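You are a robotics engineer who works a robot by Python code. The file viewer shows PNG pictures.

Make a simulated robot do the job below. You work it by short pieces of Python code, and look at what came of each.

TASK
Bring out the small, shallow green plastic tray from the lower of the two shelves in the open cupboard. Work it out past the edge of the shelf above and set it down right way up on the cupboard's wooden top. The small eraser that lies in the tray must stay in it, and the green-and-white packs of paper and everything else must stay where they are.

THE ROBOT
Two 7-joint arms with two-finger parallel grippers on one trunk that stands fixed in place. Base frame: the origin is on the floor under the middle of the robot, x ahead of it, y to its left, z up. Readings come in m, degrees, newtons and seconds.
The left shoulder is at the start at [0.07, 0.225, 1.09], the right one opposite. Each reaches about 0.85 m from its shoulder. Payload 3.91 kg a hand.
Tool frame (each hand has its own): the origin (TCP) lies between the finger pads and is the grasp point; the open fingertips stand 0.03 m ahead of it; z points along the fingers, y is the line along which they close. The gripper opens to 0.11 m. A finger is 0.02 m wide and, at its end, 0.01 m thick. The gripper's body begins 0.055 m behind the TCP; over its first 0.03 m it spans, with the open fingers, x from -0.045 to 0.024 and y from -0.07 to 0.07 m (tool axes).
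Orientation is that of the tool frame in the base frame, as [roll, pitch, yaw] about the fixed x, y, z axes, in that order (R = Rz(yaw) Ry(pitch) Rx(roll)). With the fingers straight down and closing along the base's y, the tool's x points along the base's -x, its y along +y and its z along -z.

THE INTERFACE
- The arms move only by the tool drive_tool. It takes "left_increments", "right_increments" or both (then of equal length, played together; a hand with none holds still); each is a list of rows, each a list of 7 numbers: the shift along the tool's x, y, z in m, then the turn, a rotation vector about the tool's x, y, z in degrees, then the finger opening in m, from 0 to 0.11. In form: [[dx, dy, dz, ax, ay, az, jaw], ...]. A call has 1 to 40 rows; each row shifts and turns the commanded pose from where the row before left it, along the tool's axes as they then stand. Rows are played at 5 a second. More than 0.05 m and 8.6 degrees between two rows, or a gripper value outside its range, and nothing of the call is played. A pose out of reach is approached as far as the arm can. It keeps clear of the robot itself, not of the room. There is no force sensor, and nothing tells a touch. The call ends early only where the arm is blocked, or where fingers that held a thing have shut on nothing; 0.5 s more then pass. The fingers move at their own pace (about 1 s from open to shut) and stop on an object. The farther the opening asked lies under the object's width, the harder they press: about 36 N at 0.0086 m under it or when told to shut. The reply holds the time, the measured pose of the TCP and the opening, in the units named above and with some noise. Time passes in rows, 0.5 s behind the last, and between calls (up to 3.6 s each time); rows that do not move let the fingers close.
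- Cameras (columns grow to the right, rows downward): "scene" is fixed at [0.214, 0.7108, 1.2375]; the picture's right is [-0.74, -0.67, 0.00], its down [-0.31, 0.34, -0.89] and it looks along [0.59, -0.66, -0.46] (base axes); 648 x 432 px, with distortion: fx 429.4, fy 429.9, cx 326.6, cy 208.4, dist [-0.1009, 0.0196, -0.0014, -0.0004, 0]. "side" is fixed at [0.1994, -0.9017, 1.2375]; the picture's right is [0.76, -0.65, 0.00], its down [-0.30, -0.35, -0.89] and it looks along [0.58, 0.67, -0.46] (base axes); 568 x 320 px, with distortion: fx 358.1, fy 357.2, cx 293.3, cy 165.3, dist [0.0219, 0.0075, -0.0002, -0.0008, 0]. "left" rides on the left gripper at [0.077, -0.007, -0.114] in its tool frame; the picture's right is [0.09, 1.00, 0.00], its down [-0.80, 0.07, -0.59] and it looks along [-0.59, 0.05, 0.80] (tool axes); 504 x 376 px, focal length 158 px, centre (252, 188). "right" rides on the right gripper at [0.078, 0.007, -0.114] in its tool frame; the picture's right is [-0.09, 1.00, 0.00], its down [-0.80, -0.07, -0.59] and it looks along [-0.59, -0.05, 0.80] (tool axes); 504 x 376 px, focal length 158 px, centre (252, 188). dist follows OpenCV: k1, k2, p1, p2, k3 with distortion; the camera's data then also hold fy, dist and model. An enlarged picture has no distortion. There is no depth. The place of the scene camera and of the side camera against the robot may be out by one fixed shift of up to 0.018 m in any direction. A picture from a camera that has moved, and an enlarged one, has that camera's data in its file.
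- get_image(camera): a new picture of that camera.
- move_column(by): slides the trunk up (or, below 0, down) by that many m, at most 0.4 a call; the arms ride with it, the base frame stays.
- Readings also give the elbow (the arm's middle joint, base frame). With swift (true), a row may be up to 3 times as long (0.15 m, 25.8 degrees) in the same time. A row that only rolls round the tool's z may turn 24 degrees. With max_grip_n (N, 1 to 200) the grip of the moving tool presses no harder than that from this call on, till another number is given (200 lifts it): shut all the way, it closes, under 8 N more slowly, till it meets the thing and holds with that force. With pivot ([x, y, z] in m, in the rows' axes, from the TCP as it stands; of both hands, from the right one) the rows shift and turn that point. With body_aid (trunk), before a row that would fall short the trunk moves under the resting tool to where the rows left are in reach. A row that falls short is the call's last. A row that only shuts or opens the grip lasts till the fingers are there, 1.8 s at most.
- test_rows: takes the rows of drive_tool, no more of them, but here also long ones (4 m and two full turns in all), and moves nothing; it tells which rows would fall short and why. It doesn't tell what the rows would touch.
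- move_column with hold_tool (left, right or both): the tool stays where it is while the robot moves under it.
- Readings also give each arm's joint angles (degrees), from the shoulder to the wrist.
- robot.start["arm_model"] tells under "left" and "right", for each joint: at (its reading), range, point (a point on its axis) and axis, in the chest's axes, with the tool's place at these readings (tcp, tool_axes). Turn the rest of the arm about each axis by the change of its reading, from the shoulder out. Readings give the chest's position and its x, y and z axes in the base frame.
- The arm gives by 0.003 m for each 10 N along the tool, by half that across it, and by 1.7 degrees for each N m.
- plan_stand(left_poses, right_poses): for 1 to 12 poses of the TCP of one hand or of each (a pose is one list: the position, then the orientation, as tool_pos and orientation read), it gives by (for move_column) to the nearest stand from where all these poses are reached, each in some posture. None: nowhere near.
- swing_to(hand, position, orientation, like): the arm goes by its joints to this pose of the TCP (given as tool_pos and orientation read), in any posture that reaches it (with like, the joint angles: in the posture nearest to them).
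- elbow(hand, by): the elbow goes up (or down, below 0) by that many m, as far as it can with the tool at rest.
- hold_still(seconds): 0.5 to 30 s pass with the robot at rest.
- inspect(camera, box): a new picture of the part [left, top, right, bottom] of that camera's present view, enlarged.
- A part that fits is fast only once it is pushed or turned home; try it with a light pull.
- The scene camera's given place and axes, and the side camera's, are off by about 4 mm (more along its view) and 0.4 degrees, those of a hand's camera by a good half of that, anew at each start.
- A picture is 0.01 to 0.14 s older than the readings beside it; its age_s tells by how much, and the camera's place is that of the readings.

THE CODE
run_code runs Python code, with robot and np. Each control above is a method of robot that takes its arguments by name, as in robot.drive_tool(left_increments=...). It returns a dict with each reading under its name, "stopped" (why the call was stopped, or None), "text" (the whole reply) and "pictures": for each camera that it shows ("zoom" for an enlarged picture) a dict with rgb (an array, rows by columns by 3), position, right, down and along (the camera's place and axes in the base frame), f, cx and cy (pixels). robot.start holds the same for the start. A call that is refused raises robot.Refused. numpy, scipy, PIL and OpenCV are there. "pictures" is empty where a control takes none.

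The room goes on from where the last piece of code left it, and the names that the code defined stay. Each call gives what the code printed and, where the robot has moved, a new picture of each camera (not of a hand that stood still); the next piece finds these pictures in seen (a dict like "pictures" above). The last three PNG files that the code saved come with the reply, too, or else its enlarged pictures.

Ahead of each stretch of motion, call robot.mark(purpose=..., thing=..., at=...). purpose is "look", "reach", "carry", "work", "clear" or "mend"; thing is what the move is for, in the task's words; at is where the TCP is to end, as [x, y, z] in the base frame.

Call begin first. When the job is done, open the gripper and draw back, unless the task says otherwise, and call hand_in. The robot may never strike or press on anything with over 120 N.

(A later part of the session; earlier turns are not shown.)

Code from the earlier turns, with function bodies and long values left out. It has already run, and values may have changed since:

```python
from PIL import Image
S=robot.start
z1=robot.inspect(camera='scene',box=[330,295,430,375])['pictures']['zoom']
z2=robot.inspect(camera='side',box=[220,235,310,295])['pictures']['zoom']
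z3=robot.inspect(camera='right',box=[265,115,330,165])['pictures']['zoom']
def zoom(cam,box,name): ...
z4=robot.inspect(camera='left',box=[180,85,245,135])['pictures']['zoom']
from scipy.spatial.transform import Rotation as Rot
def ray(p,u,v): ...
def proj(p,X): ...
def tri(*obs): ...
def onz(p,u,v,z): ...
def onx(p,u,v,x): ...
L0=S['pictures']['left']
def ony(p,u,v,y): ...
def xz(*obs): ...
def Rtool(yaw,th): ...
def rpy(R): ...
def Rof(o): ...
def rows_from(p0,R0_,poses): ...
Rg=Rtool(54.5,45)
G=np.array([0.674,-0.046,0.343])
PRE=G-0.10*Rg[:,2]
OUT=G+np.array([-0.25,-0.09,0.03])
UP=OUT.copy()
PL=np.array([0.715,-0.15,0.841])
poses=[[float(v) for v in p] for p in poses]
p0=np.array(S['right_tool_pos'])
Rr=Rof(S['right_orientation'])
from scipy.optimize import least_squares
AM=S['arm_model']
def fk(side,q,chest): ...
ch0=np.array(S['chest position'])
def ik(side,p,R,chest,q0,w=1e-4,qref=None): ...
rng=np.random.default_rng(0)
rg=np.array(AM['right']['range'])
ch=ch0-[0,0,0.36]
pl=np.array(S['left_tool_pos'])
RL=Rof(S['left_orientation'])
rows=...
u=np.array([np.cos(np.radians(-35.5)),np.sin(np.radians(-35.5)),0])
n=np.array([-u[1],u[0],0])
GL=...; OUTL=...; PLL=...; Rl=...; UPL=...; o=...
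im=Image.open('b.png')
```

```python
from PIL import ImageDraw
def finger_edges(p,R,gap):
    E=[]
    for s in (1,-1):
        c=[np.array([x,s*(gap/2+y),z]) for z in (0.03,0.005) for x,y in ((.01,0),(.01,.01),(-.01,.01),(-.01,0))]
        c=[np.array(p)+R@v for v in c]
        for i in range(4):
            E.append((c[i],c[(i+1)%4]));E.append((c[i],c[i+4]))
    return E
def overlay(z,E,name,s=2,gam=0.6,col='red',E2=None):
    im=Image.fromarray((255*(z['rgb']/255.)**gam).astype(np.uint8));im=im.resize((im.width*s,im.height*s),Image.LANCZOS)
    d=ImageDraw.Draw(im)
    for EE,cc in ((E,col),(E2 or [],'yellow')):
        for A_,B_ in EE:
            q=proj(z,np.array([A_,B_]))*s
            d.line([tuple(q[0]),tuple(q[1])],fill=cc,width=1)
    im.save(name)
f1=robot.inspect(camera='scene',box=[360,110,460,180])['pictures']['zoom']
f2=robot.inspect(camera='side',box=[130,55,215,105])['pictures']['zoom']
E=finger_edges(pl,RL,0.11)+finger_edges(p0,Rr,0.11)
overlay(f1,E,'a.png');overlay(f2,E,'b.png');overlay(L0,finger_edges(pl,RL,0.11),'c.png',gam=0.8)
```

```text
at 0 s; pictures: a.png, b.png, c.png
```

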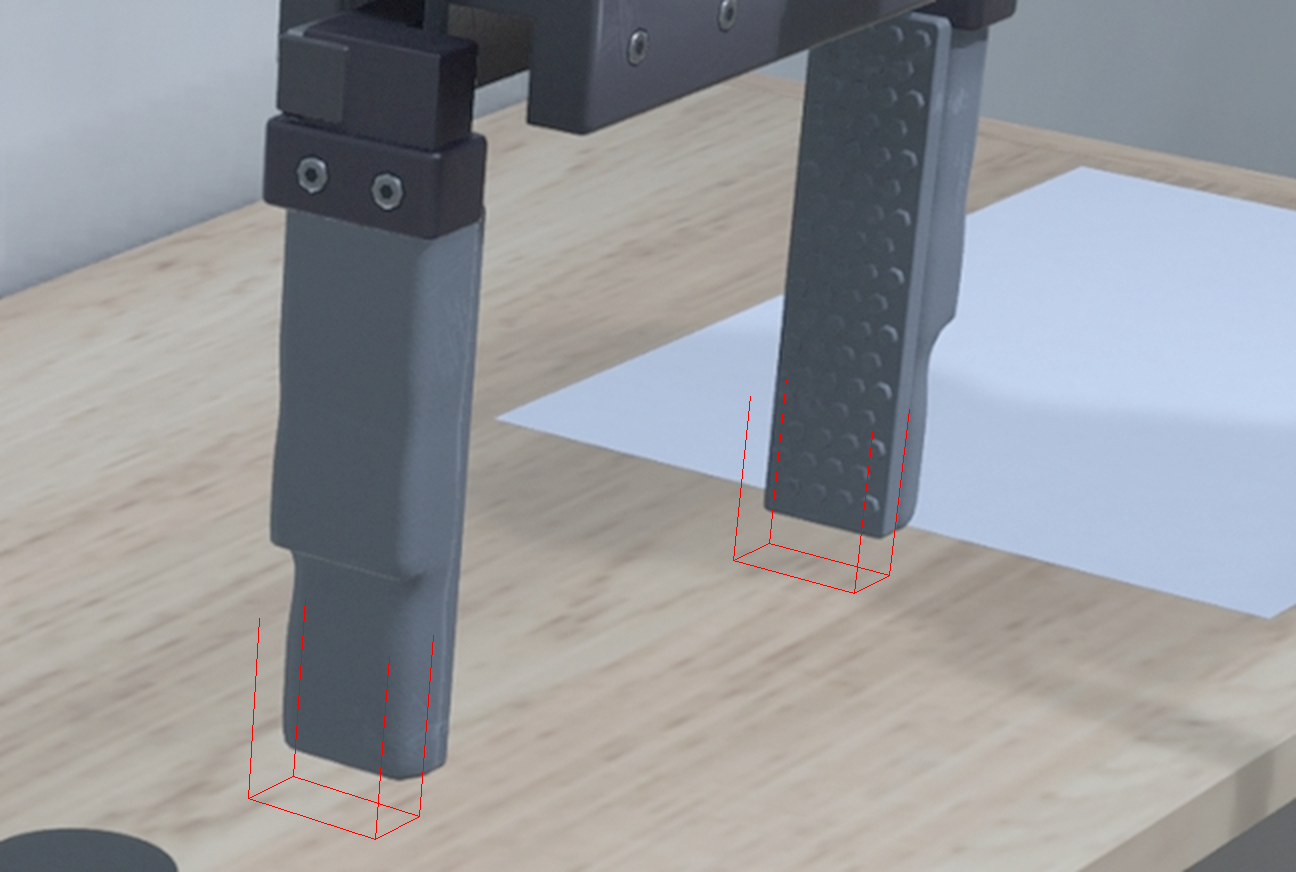

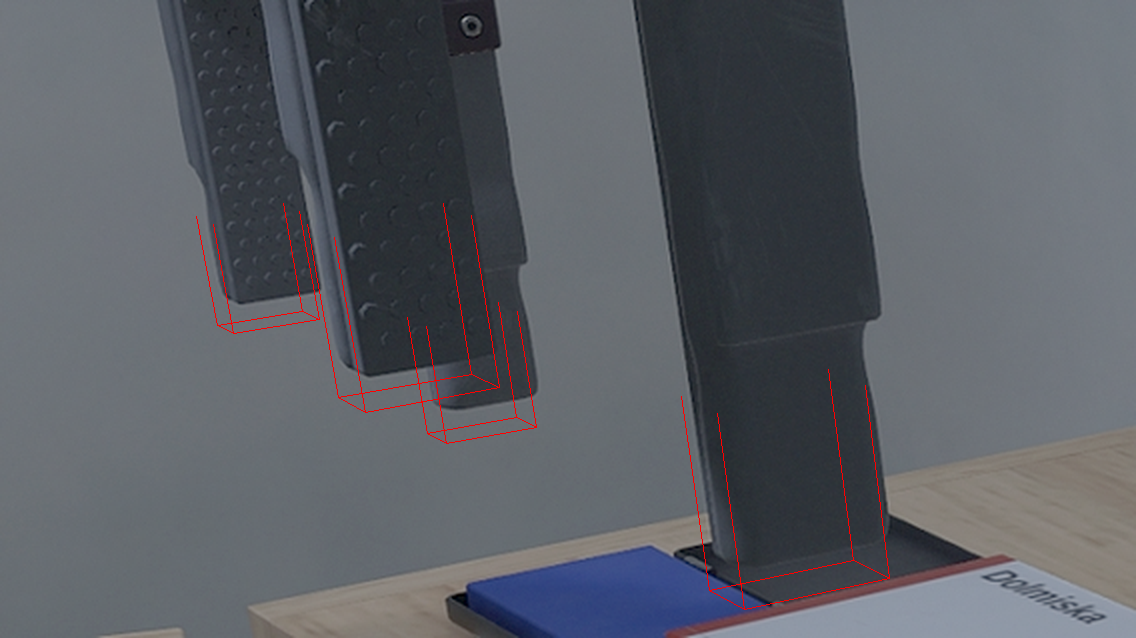

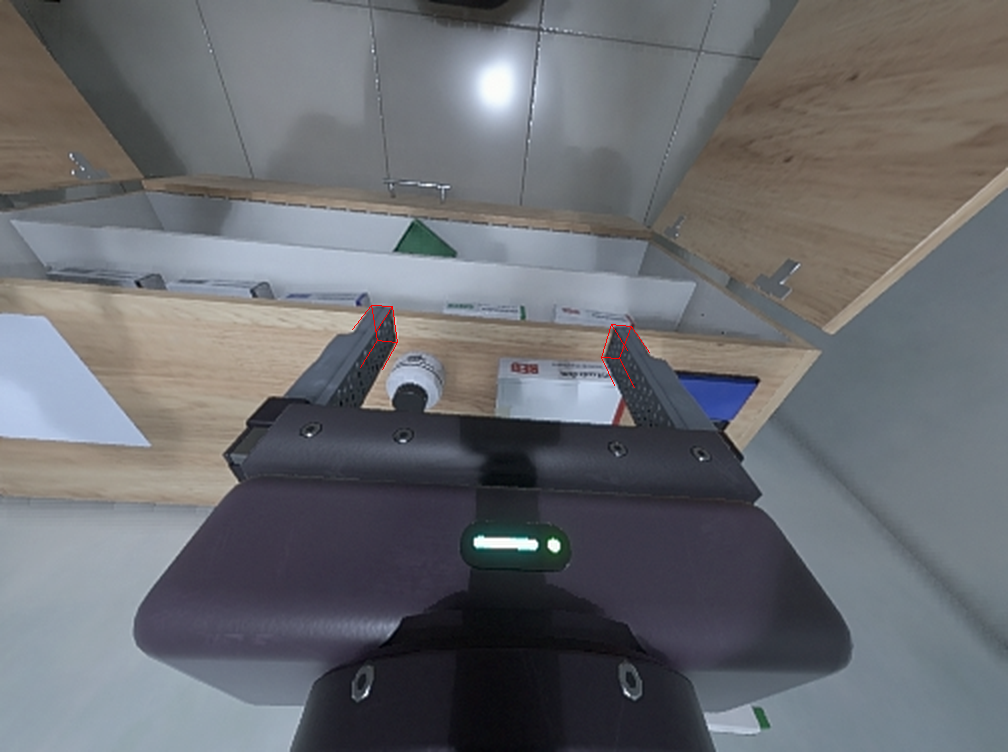

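```python
from scipy.spatial.transform import Slerp
# rough hull of the hand in tool axes
def boxpts(x,y,z,k=5):
    return np.array([[a,b,c] for a in np.linspace(*x,k) for b in np.linspace(*y,k) for c in np.linspace(*z,k)])
HP=np.vstack([boxpts((-.045,.024),(-.07,.07),(-.085,-.055)),boxpts((-.045,.035),(-.07,.07),(-.115,-.085)),boxpts((-.045,.045),(-.045,.045),(-.24,-.115)),boxpts((.06,.115),(-.03,.02),(-.16,-.095)),boxpts((-.01,.01),(-.025,.025),(-.055,.03))])
BOX={'top':((.651,1.05),(-.7,.49),(.78,.80)),'upper':((.658,1.05),(-.7,.49),(.533,.554)),'lower':((.629,1.05),(-.7,.49),(0.05,.301)),'handle':((.59,.63),(-.2,0.0),(.15,.24))}
def clear(P):
    out={}
    for k,b in BOX.items():
        b=np.array(b);d=np.maximum(np.maximum(b[:,0]-P,P-b[:,1]),0);out[k]=round(float(np.linalg.norm(d,axis=1).min()),3)
    return out
def bez(C,t):
    C=[np.array(c,float) for c in C]
    while len(C)>1: C=[(1-t)*C[i]+t*C[i+1] for i in range(len(C)-1)]
    return C[0]
def ease(N): 
    t=np.arange(1,N+1)/N;return 0.5-0.5*np.cos(np.pi*t)
def slerp(Ra,Rb,t): return Ra@Rot.from_rotvec(t*Rot.from_matrix(Ra.T@Rb).as_rotvec()).as_matrix()
Rl=Rtool(-35.5,40)
GL=np.array([0.752,-0.083,0.336])-0.061*n-0.018*u
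PRE=GL-0.07*Rl[:,2]
def approach(ps,Rs):
    return [(bez([ps,PRE-0.16*Rl[:,2],PRE],t),slerp(Rs,Rl,min(1,t/0.9)),0.11+(0.024-0.11)*min(1,t/0.8)) for t in ease(14)]
P=approach(pl-[0,0,.4],RL)
cl=clear(np.vstack([p+HP@R.T for p,R,j in P]));print(cl,GL,PRE)
assert min(cl.values())>0.025
robot.mark(purpose='reach',thing='green plastic tray',at=[float(v) for v in GL])
r=robot.move_column(by=-0.4);print(r['text'])
ps=np.array(r['left_tool_pos']);Rs=Rof(r['left_orientation'])
rows=rows_from(ps,Rs,approach(ps,Rs))
t=robot.test_rows(left_increments=rows);print(t['text'])
if r['stopped'] is None and 'every row' in t['text']:
    r=robot.drive_tool(left_increments=rows);print(r['text'])
```

```text
{'top': 0.042, 'upper': 0.025, 'lower': 0.053, 'handle': 0.117} [ 0.7019 -0.1222  0.336 ] [ 0.6583 -0.0911  0.381 ]
Traceback (most recent call last):
  File "code9", line 27, in <module>
    assert min(cl.values())>0.025
           ^^^^^^^^^^^^^^^^^^^^^^
AssertionError
at 0 s; pictures: none, as the robot has not moved
```

```python
def approach(ps,Rs):
    return [(bez([ps,np.array([0.52,0.02,0.46]),PRE],t),slerp(Rs,Rl,min(1,t/0.7)),0.11+(0.024-0.11)*min(1,t/0.8)) for t in ease(17)]
P=approach(pl-[0,0,.4],RL)
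cl=clear(np.vstack([p+HP@R.T for p,R,j in P]));print(cl)
rows=np.array(rows_from(pl-[0,0,.4],RL,P));print(np.linalg.norm(rows[:,:3],axis=1).max(),np.linalg.norm(rows[:,3:6],axis=1).max())
assert min(cl.values())>0.033 and np.linalg.norm(rows[:,3:6],axis=1).max()<8.4
robot.mark(purpose='reach',thing='green plastic tray',at=[float(v) for v in GL])
r=robot.move_column(by=-0.4);print(r['text'])
ps=np.array(r['left_tool_pos']);Rs=Rof(r['left_orientation'])
rows=rows_from(ps,Rs,approach(ps,Rs))
t=robot.test_rows(left_increments=rows);print(t['text'])
if r['stopped'] is None and 'every row' in t['text']:
    r=robot.drive_tool(left_increments=rows);print(r['text'])
```

```text
{'top': 0.042, 'upper': 0.041, 'lower': 0.053, 'handle': 0.117}
0.02911001194202252 7.990901401132007
time_s: 5.4
left_tool_pos: [0.5643, 0.1182, 0.6007]
left_orientation: [179.8, -0.1, 179.9]
left_finger_gap: 0.1099
left_joint angles: [126.9, 13.4, -121.1, 70.2, -83.9, 40.3, 138.9]
left_elbow: [0.3133, 0.2786, 0.8608]
right_tool_pos: [0.4429, -0.3031, 0.6903]
right_orientation: [179.9, -0.1, 180.0]
right_finger_gap: 0.1103
right_joint angles: [-13.7, 146.5, 28.5, 99.3, -81.5, 53.8, 126.0]
right_elbow: [0.1508, -0.3841, 0.935]
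trunk travel left (down, up): [-0.185, 0.755]
chest position: [0.003, -0.001, 0.69]
chest axes: [[1.0, 0.0, -0.0041], [0.0, 1.0, 0.0008], [0.0041, -0.0008, 1.0]]
every row is in reach
time_s: 9.9
left_tool_pos: [0.6578, -0.0919, 0.3816]
left_orientation: [-179.7, 50.2, 144.7]
left_finger_gap: 0.0238
left_joint angles: [94.5, 6.5, -124.6, 73.1, -16.4, -15.3, 123.0]
left_elbow: [0.3698, 0.2432, 0.6991]
right_tool_pos: [0.4428, -0.3038, 0.6892]
right_orientation: [179.9, -0.1, -179.9]
right_finger_gap: 0.1103
right_joint angles: [-13.7, 146.7, 28.5, 99.2, -81.6, 53.9, 125.8]
right_elbow: [0.1493, -0.383, 0.9321]
left joints allow a turn about the tool's z of: [310.0, -160.0]
trunk travel left (down, up): [-0.185, 0.755]
chest position: [0.0031, -0.0017, 0.6886]
chest axes: [[1.0, 0.0, -0.0042], [0.0, 1.0, 0.0012], [0.0042, -0.0012, 1.0]]
at 10 s; pictures: scene, right, left, side
```

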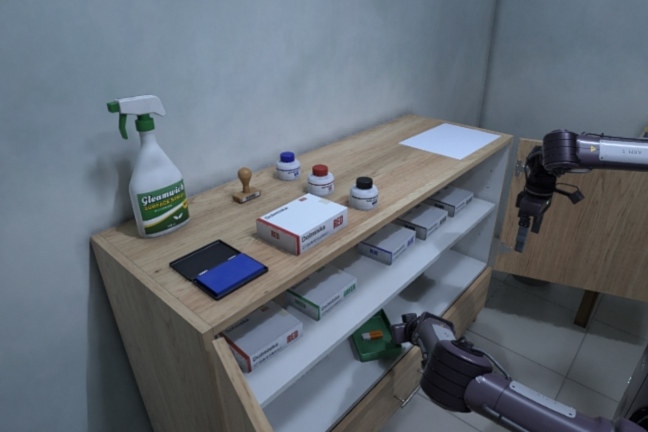

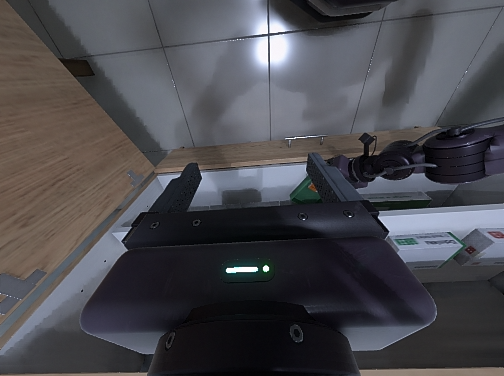

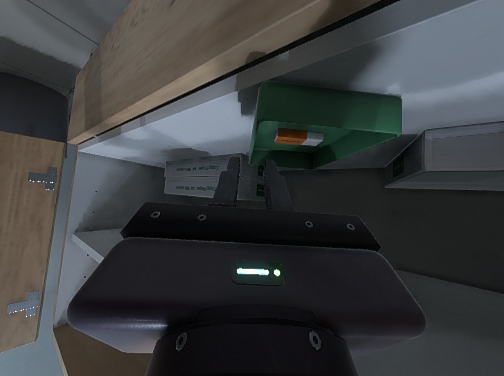

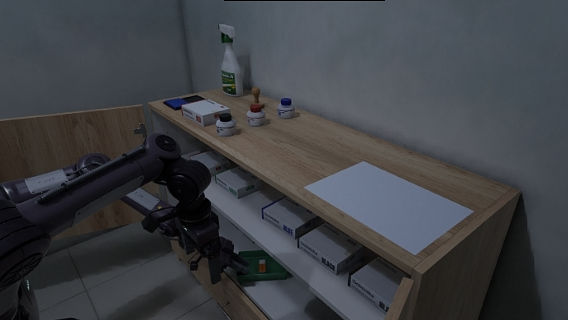

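```python
def tray_edges(c,yaw,z0,L=0.178,W=0.125,H=0.03):
    uu=np.array([np.cos(np.radians(yaw)),np.sin(np.radians(yaw)),0]);nn=np.array([-uu[1],uu[0],0])
    cs=[np.array([c[0],c[1],z])+a*L/2*uu+b*W/2*nn for z in (z0,z0+H) for a,b in ((-1,-1),(-1,1),(1,1),(1,-1))]
    E=[]
    for i in range(4): E+=[(cs[i],cs[(i+1)%4]),(cs[i+4],cs[(i+1)%4+4]),(cs[i],cs[i+4])]
    return E
pc=np.array(r['left_tool_pos']);Rc=Rof(r['left_orientation'])
h1=robot.inspect(camera='left',box=[215,60,425,210])['pictures']['zoom']
h2=robot.inspect(camera='side',box=[215,235,305,295])['pictures']['zoom']
h3=robot.inspect(camera='left',box=[215,70,330,190])['pictures']['zoom']
TE=tray_edges((0.752,-0.083),-35.5,0.301);FE=finger_edges(pc,Rc,0.024)
overlay(h1,TE,'a.png',E2=FE);overlay(h2,TE,'b.png',E2=FE,gam=0.45);overlay(h3,[],'c.png')
```

```text
at 10 s; pictures: a.png, b.png, c.png
```

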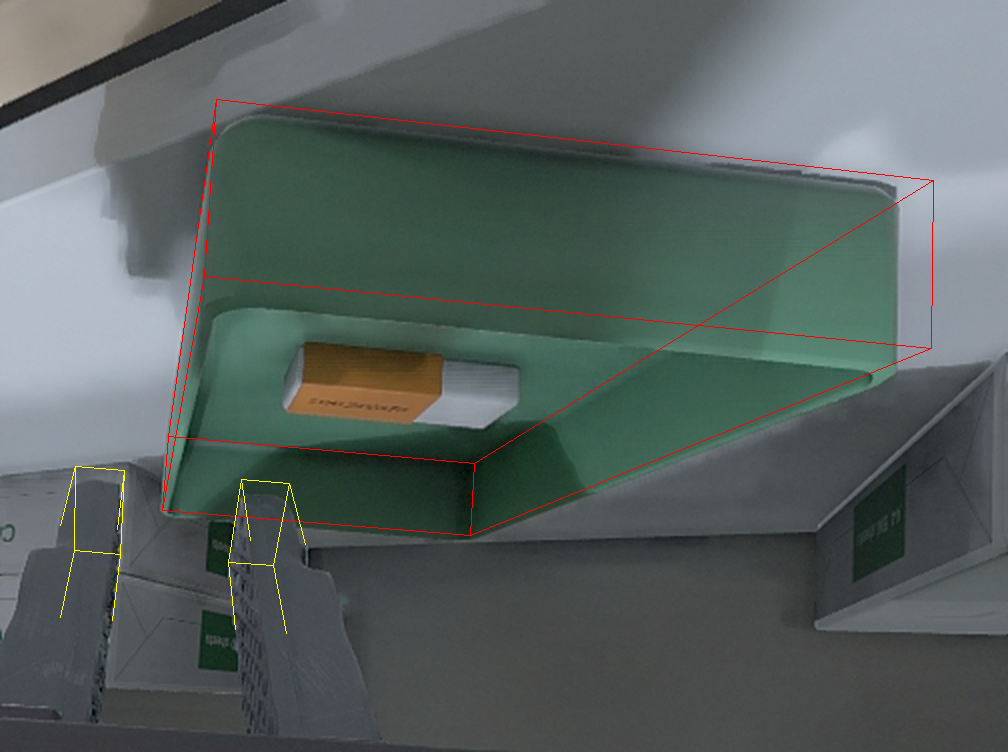

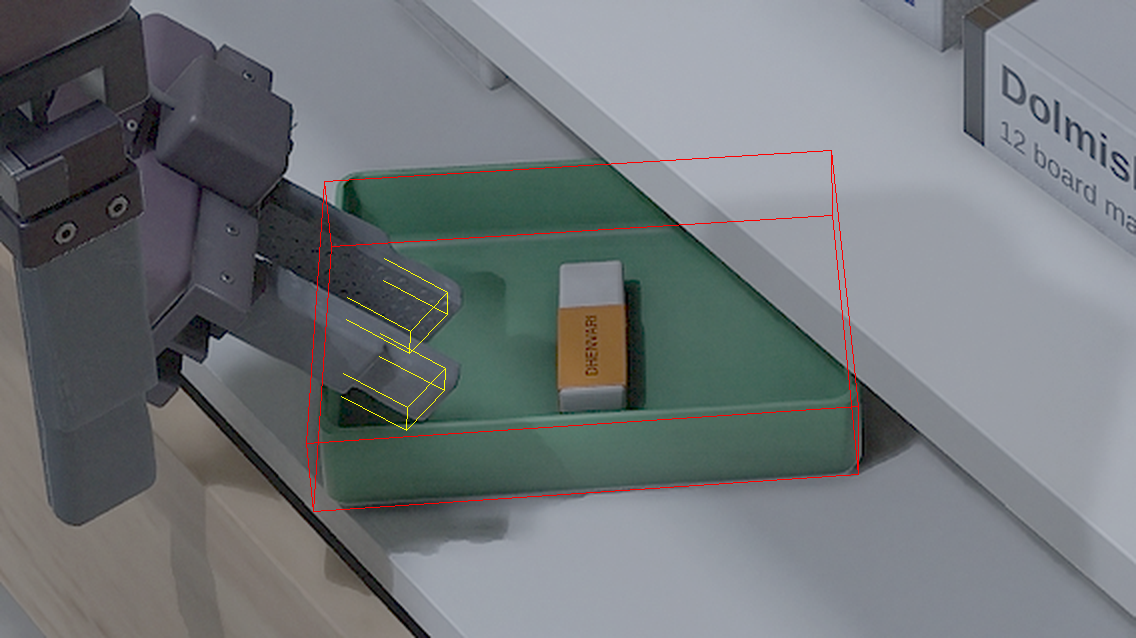

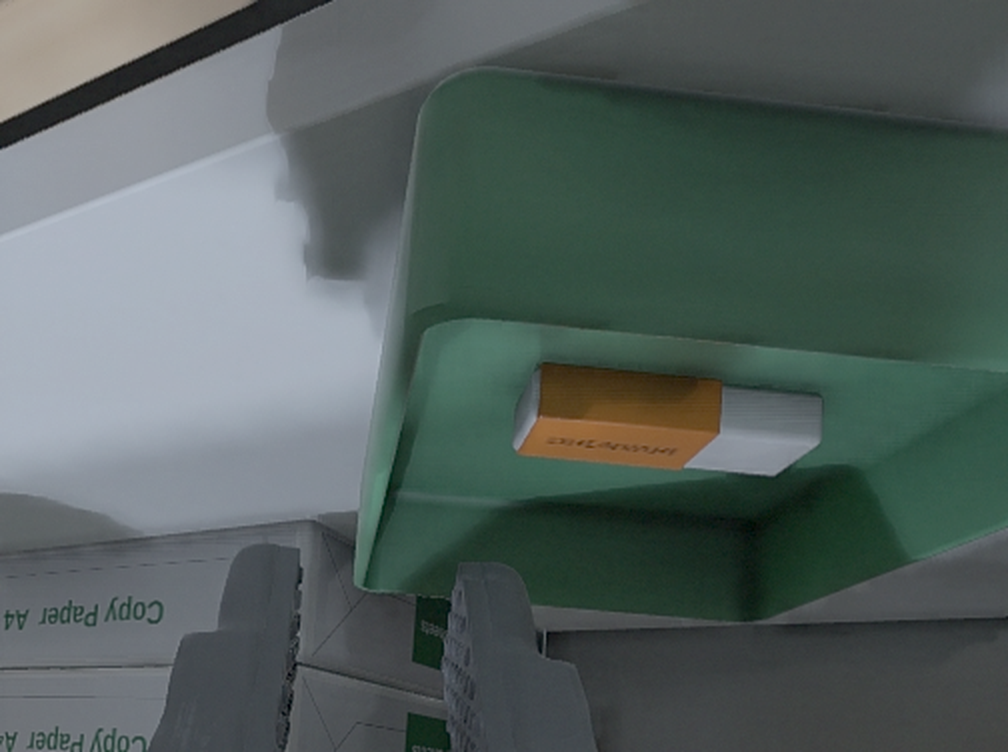

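```python
for zz in (0.331,0.334):
    print('z',zz)
    for name,(z_,uu,vv) in dict(in_near=(h3,423,340),in_far=(h3,365,585),out_near=(h3,406,325),out_far=(h3,355,580),bc_near=(h1,880,386),bc_far=(h1,480,538),ab1=(h1,280,310),ab2=(h1,840,370)).items():
        X=onz(z_,uu/2,vv/2,zz);print(name,X,'u %.4f n %.4f'%((X-GL)@u,(X-GL)@n))
for name,(z_,uu,vv) in dict(e1=(h3,539,416),e2=(h3,517,454)).items():
    X=onz(z_,uu/2,vv/2,0.316);print(name,X,'u %.4f n %.4f'%((X-GL)@u,(X-GL)@n))
print(xz((h1,0,205/2),(h1,545/2,0),(z3,0,134),(z3,503,90),(z4,0,162),(z4,503,210)))
print('packs',onz(h3,312/2,520/2,0.302),onz(h1,310/2,548/2,0.302),onz(h1,818/2,530/2,0.302),onz(h1,1000/2,358/2,0.302))
```

```text
z 0.331
in_near [ 0.6585 -0.0891  0.331 ] u -0.0546 n 0.0018
in_far [ 0.7915 -0.1846  0.331 ] u 0.1091 n 0.0012
out_near [ 0.6537 -0.089   0.331 ] u -0.0585 n -0.0010
out_far [ 0.7848 -0.1839  0.331 ] u 0.1033 n -0.0021
bc_near [0.7323 0.0161 0.331 ] u -0.0556 n 0.1302
bc_far [ 0.8657 -0.0812  0.331 ] u 0.1095 n 0.1285
ab1 [ 0.6585 -0.0758  0.331 ] u -0.0624 n 0.0126
ab2 [0.721  0.0085 0.331 ] u -0.0604 n 0.1175
z 0.334
in_near [ 0.6531 -0.0858  0.334 ] u -0.0609 n 0.0013
in_far [ 0.78   -0.1769  0.334 ] u 0.0953 n 0.0008
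out_near [ 0.6486 -0.0858  0.334 ] u -0.0646 n -0.0013
out_far [ 0.7736 -0.1762  0.334 ] u 0.0897 n -0.0023
bc_near [0.7235 0.0145 0.334 ] u -0.0618 n 0.1238
bc_far [ 0.8508 -0.0783  0.334 ] u 0.0957 n 0.1222
ab1 [ 0.6531 -0.0731  0.334 ] u -0.0683 n 0.0116
ab2 [0.7127 0.0073 0.334 ] u -0.0664 n 0.1117
e1 [ 0.7238 -0.1     0.316 ] u 0.0050 n 0.0308
e2 [ 0.7422 -0.1131  0.316 ] u 0.0275 n 0.0308
(array([0.6485, 0.3009]), array([-0.0004, -0.0003,  0.0011,  0.0027, -0.0018, -0.0014]))
packs [ 0.8107 -0.2212  0.302 ] [ 1.0241 -0.2221  0.302 ] [1.02   0.0462 0.302 ] [0.8058 0.0518 0.302 ]
at 10 s; pictures: none, as the robot has not moved
```

```python
Rl=Rtool(-35.7,40)
GL=GL-0.0004*n;GL[2]=0.3368
P=[(pc+(GL-pc)*t,slerp(Rc,Rl,t),0.024-0.005*t) for t in ease(6)]+[(GL,Rl,0.0)]
robot.mark(purpose='reach',thing='green plastic tray',at=[float(v) for v in GL])
r=robot.drive_tool(left_increments=rows_from(pc,Rc,P));print(r['text'])
pc=np.array(r['left_tool_pos']);Rc=Rof(r['left_orientation'])
k1=robot.inspect(camera='left',box=[200,90,504,260])['pictures']['zoom']
k2=robot.inspect(camera='side',box=[215,235,305,295])['pictures']['zoom']
k3=robot.inspect(camera='scene',box=[330,295,430,375])['pictures']['zoom']
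overlay(k1,[],'a.png');overlay(k2,[],'b.png',gam=0.45);overlay(k3,[],'c.png',s=1)
```

```text
time_s: 12.2
left_tool_pos: [0.7031, -0.122, 0.3365]
left_orientation: [-179.8, 50.0, 144.6]
left_finger_gap: 0.0026
left_joint angles: [82.8, -5.1, -123.2, 46.7, -14.9, -6.2, 116.8]
left_elbow: [0.3644, 0.1828, 0.641]
right_tool_pos: [0.4428, -0.3039, 0.6891]
right_orientation: [179.9, -0.1, 180.0]
right_finger_gap: 0.1103
right_joint angles: [-13.7, 146.5, 28.6, 99.4, -81.5, 53.7, 126.1]
right_elbow: [0.1495, -0.3844, 0.9344]
left joints allow a turn about the tool's z of: [310.0, -160.0]
trunk travel left (down, up): [-0.185, 0.755]
chest position: [0.0034, -0.0014, 0.6896]
chest axes: [[1.0, 0.0, -0.0044], [0.0, 1.0, 0.0015], [0.0044, -0.0015, 1.0]]
at 12 s; pictures: scene, left, side, a.png, b.png, c.png
```

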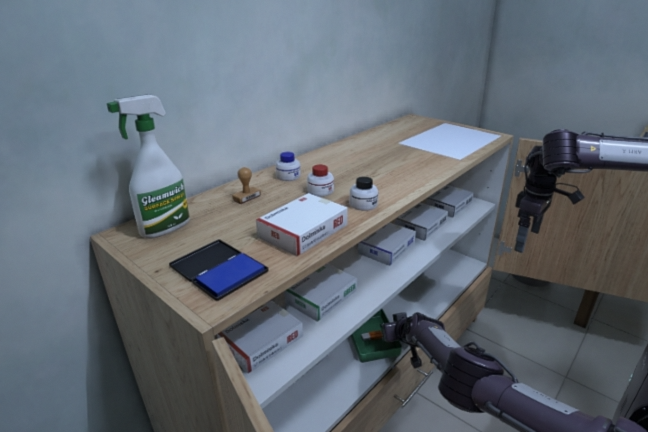

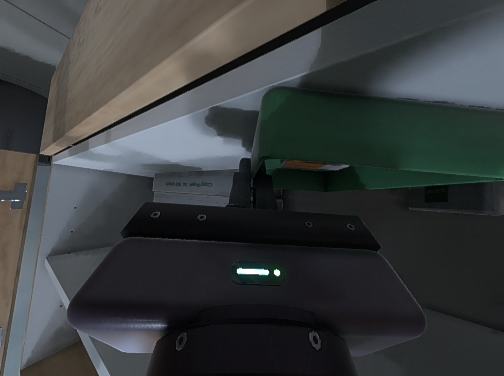

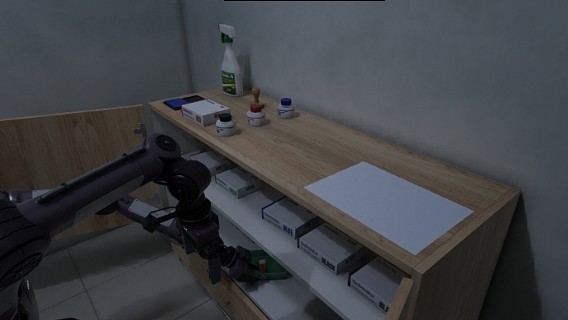

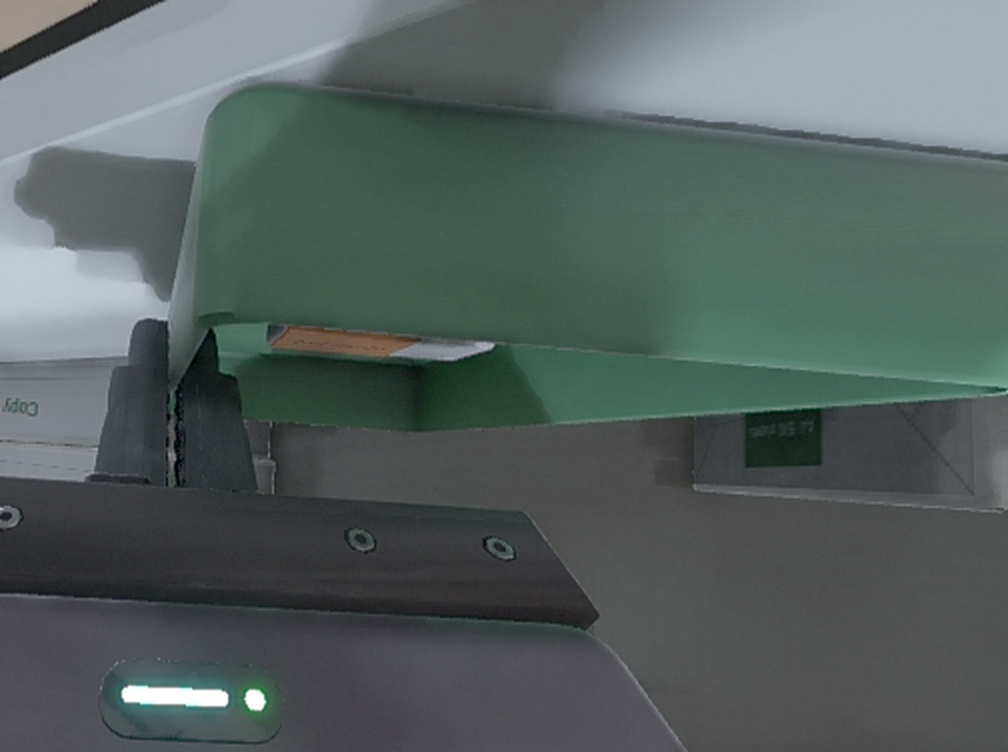

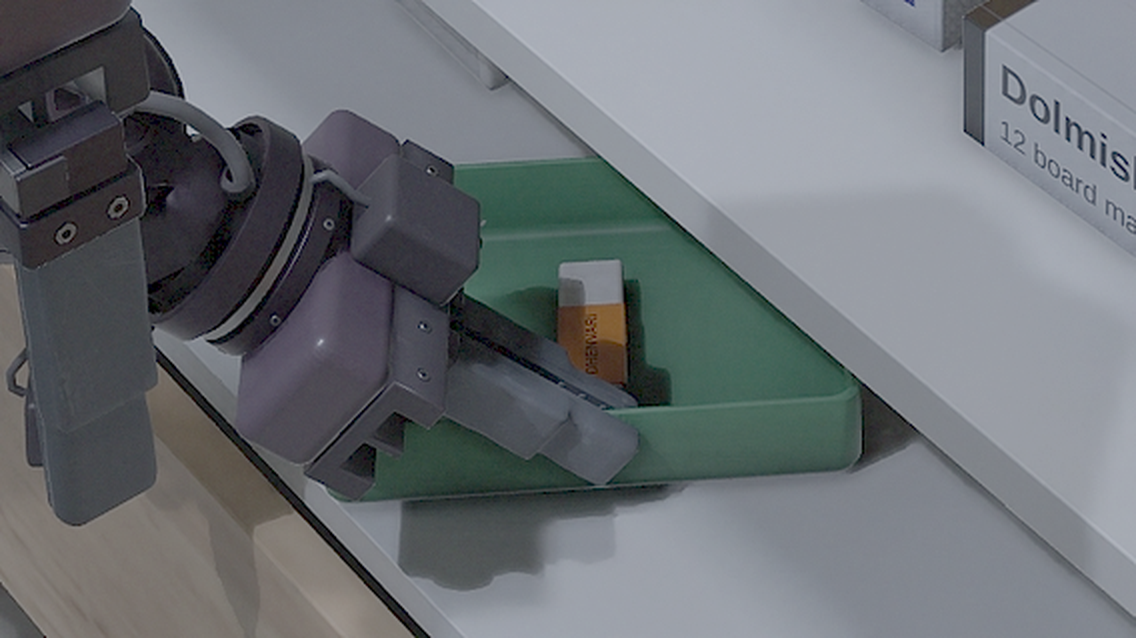

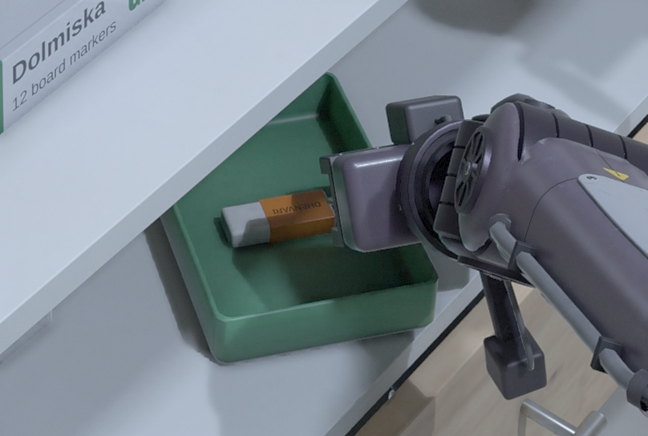

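```python
Gp=pc.copy();GR=Rc.copy()
PLL=np.array([0.722,-0.192,0.836])
robot.mark(purpose='carry',thing='green plastic tray',at=[float(v) for v in PLL])
M1=Gp+np.array([-0.035,0.012,0.026])
P=[(bez([Gp,Gp+[0,0,0.02],M1],t),Rc,0.0) for t in ease(5)]
r=robot.drive_tool(left_increments=rows_from(pc,Rc,P));print(r['text'])
pc=np.array(r['left_tool_pos']);Rc=Rof(r['left_orientation'])
m1=robot.inspect(camera='left',box=[200,90,504,260])['pictures']['zoom']
m2=robot.inspect(camera='side',box=[215,235,305,295])['pictures']['zoom']
overlay(m1,[],'a.png');overlay(m2,[],'b.png',gam=0.45)
```

```text
time_s: 13.6
left_tool_pos: [0.6694, -0.1096, 0.3621]
left_orientation: [-179.7, 49.9, 144.6]
left_finger_gap: 0.0057
left_joint angles: [89.1, 2.8, -122.0, 64.9, -16.9, -13.9, 119.3]
left_elbow: [0.3705, 0.2251, 0.6761]
right_tool_pos: [0.4428, -0.3039, 0.6891]
right_orientation: [179.9, -0.1, 180.0]
right_finger_gap: 0.1103
right_joint angles: [-13.8, 146.4, 28.6, 99.5, -81.4, 53.6, 126.1]
right_elbow: [0.1495, -0.3844, 0.9344]
left joints allow a turn about the tool's z of: [310.0, -160.0]
trunk travel left (down, up): [-0.185, 0.755]
chest position: [0.0033, -0.0013, 0.6901]
chest axes: [[1.0, 0.0, -0.0043], [0.0, 1.0, 0.0013], [0.0043, -0.0013, 1.0]]
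at 14 s; pictures: scene, left, side, a.png, b.png
```

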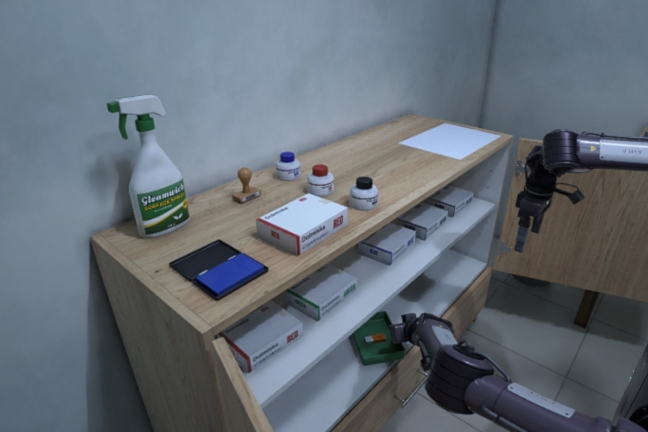

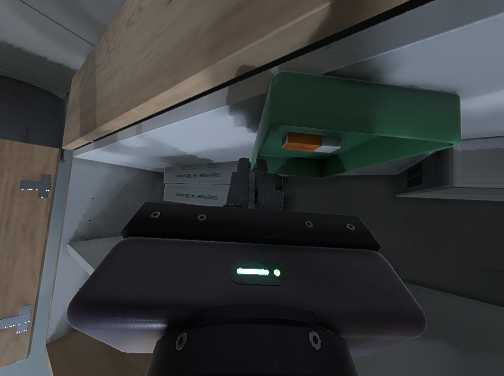

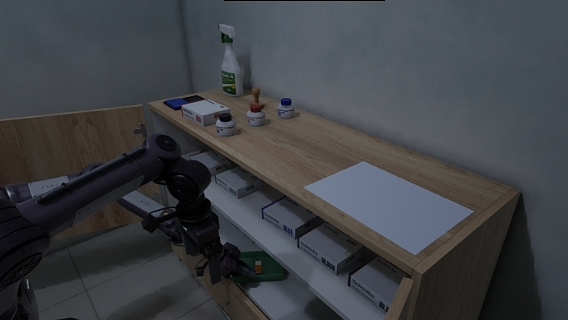

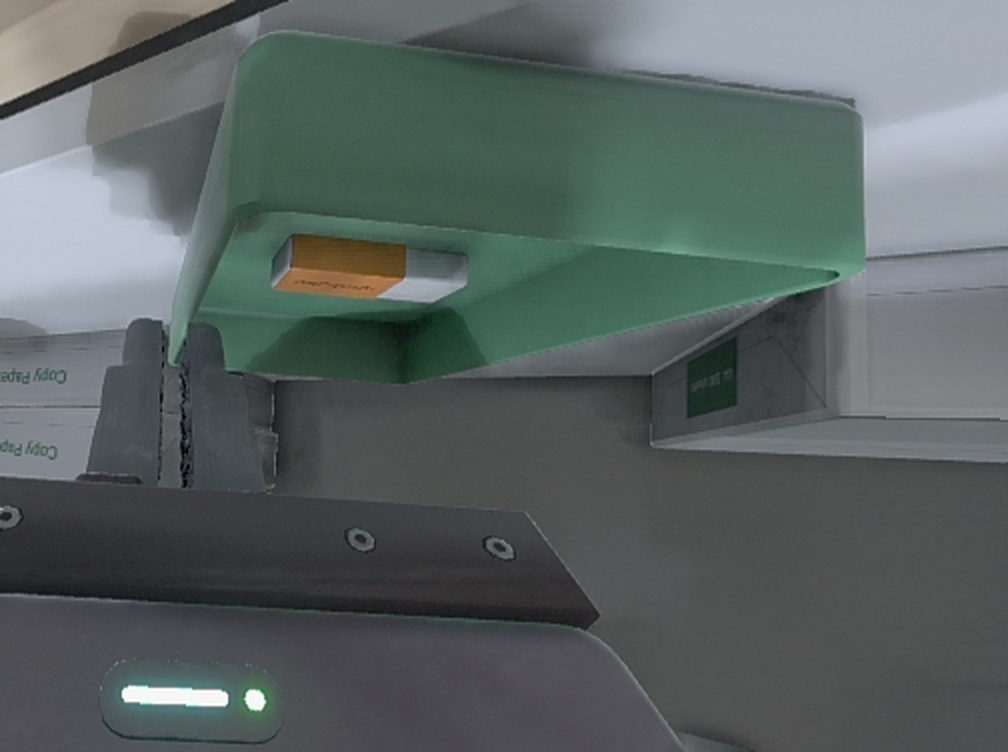

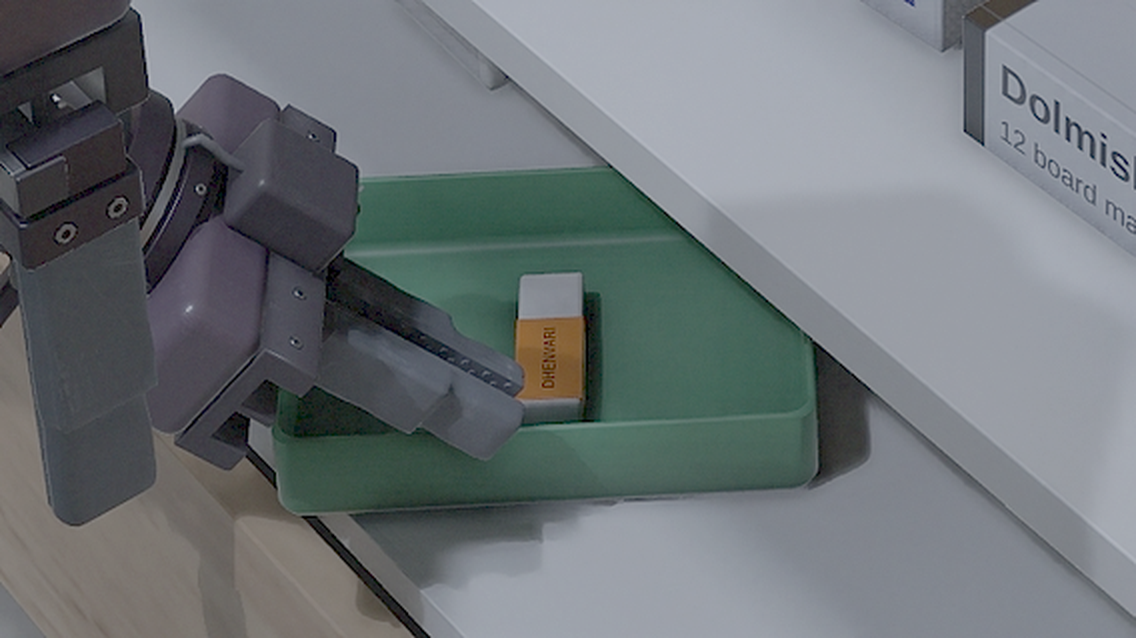

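```python
q=robot.inspect(camera='left',box=[222,130,290,210]);print(q['text']);n1=q['pictures']['zoom']
n2=robot.inspect(camera='side',box=[215,235,305,295])['pictures']['zoom']
n3=robot.inspect(camera='scene',box=[330,295,430,375])['pictures']['zoom']
overlay(n1,[],'a.png');overlay(n2,[],'b.png',gam=0.45);overlay(n3,[],'c.png')
print(np.array(rows_from(Gp,GR,P)))
```

```text
4.70 times; it has an f, cx and cy of its own
[[-0.0026 -0.0001 -0.0026  0.      0.      0.      0.    ]
 [-0.004  -0.0012 -0.0084  0.      0.      0.      0.    ]
 [ 0.0009 -0.0033 -0.0136  0.      0.      0.      0.    ]
 [ 0.0054 -0.0041 -0.0135  0.      0.      0.      0.    ]
 [ 0.0032 -0.0019 -0.0058  0.      0.      0.      0.    ]]
at 14 s; pictures: a.png, b.png, c.png
```

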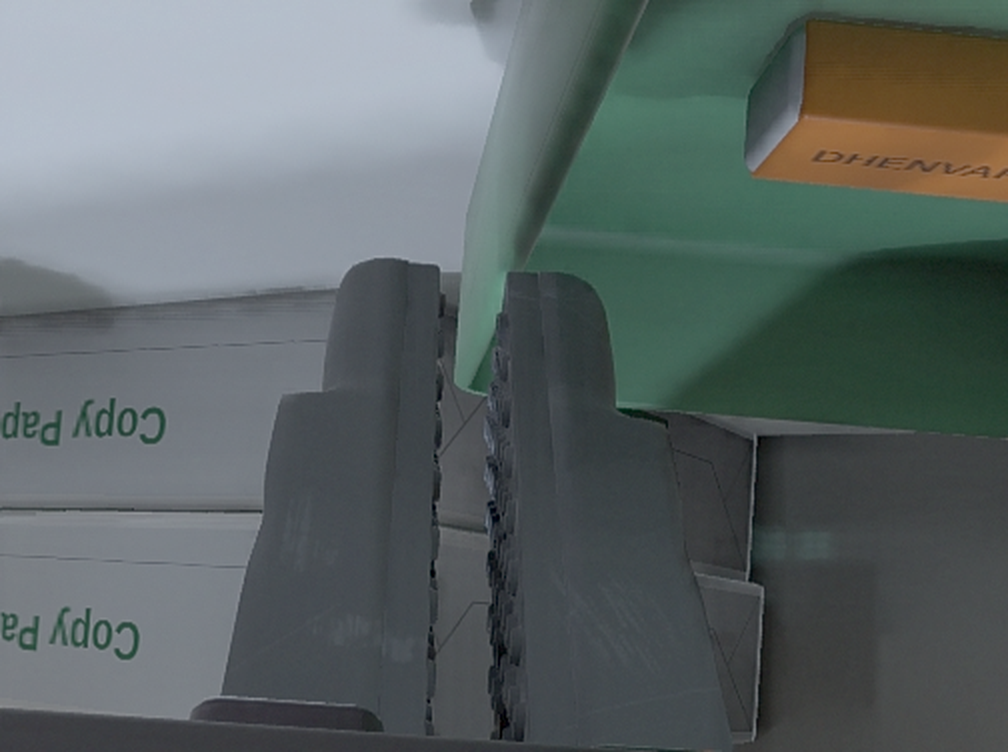

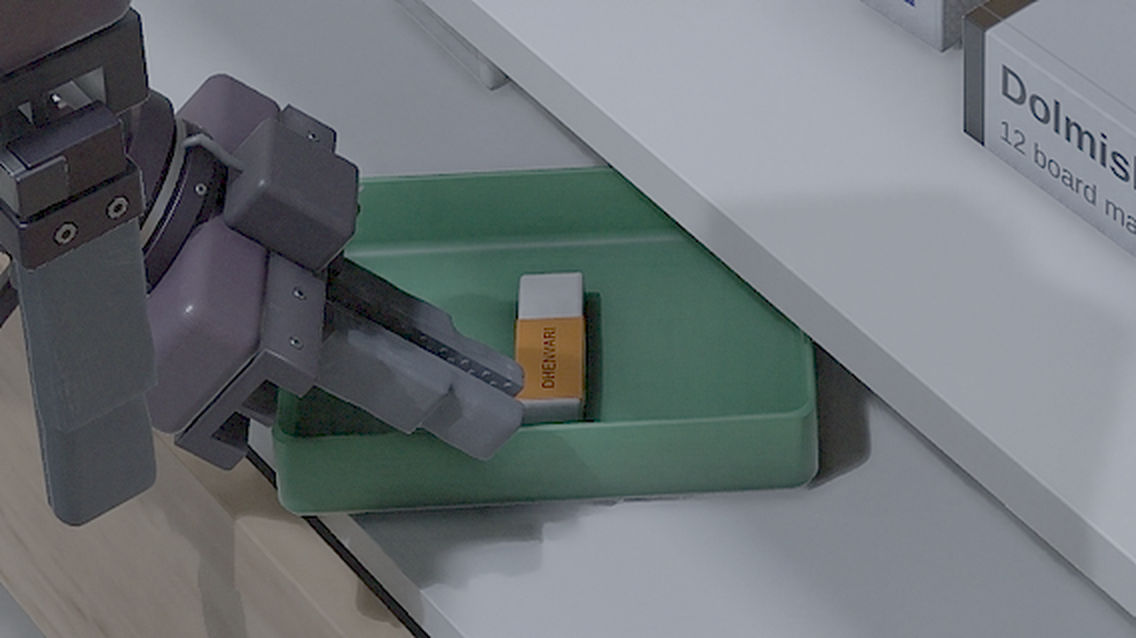

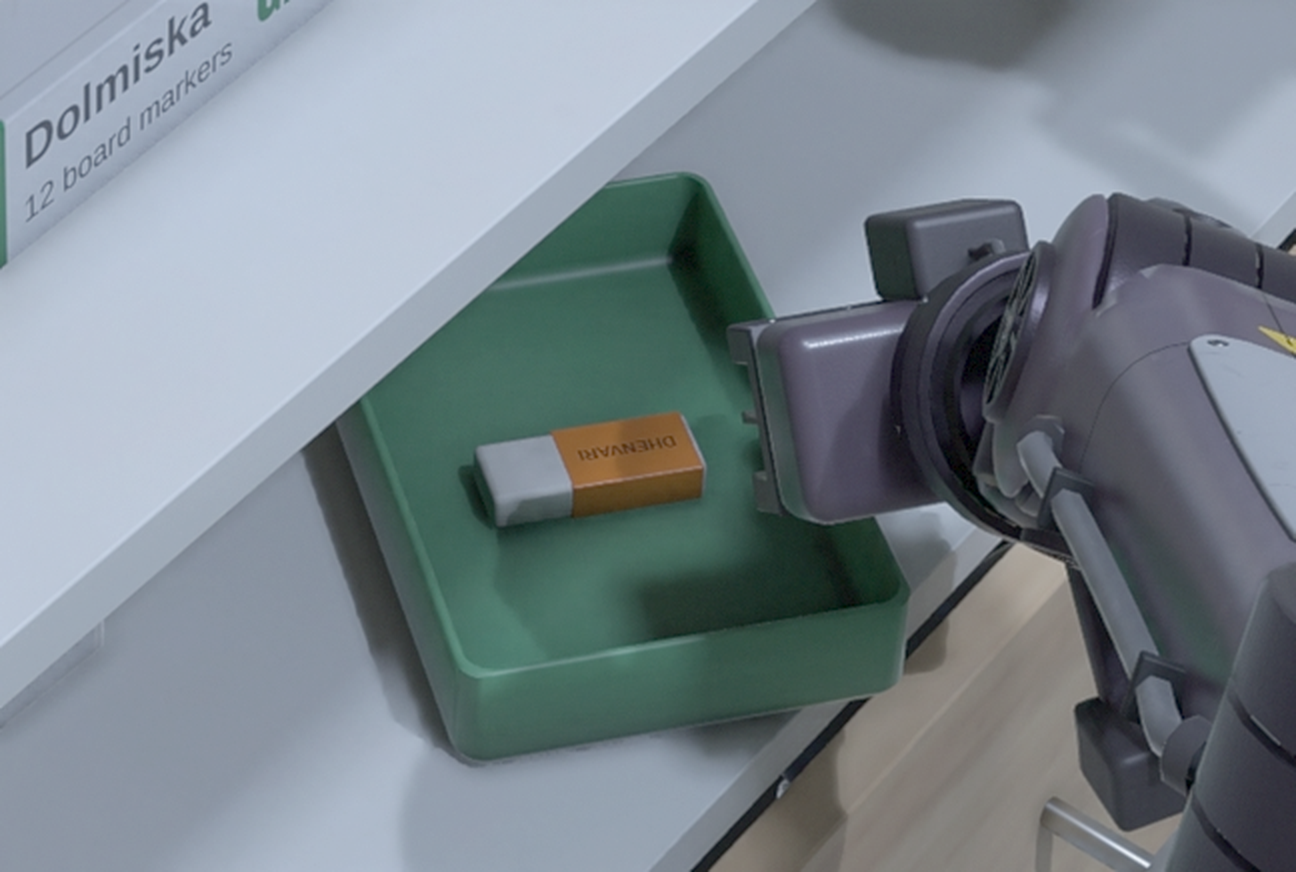

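```python
robot.mark(purpose='mend',thing='green plastic tray',at=[float(v) for v in pc])
r=robot.hold_still(seconds=0.6);print(r['text'])
pc=np.array(r['left_tool_pos']);Rc=Rof(r['left_orientation'])
n1=robot.inspect(camera='left',box=[222,130,290,210])['pictures']['zoom']
n4=robot.inspect(camera='left',box=[225,50,475,200])['pictures']['zoom']
overlay(n1,[],'a.png');overlay(n4,tray_edges(np.array([0.752,-0.083,0])-0.016*u-0.004*n,-35.7,0.3015,L=0.175,H=0.0325),'b.png')
```

```text
time_s: 14.2
left_tool_pos: [0.6696, -0.1094, 0.362]
left_orientation: [-179.8, 50.0, 144.5]
left_finger_gap: 0.0002
left_joint angles: [89.0, 2.8, -122.0, 64.8, -16.9, -13.9, 119.3]
left_elbow: [0.3705, 0.2251, 0.6761]
right_tool_pos: [0.4428, -0.3039, 0.6891]
right_orientation: [179.9, -0.1, 180.0]
right_finger_gap: 0.1103
right_joint angles: [-13.8, 146.4, 28.6, 99.5, -81.4, 53.6, 126.1]
right_elbow: [0.1495, -0.3844, 0.9344]
trunk travel left (down, up): [-0.185, 0.755]
chest position: [0.0034, -0.0013, 0.6901]
chest axes: [[1.0, 0.0, -0.0043], [0.0, 1.0, 0.0013], [0.0043, -0.0013, 1.0]]
at 14 s; pictures: scene, left, side, a.png, b.png
```

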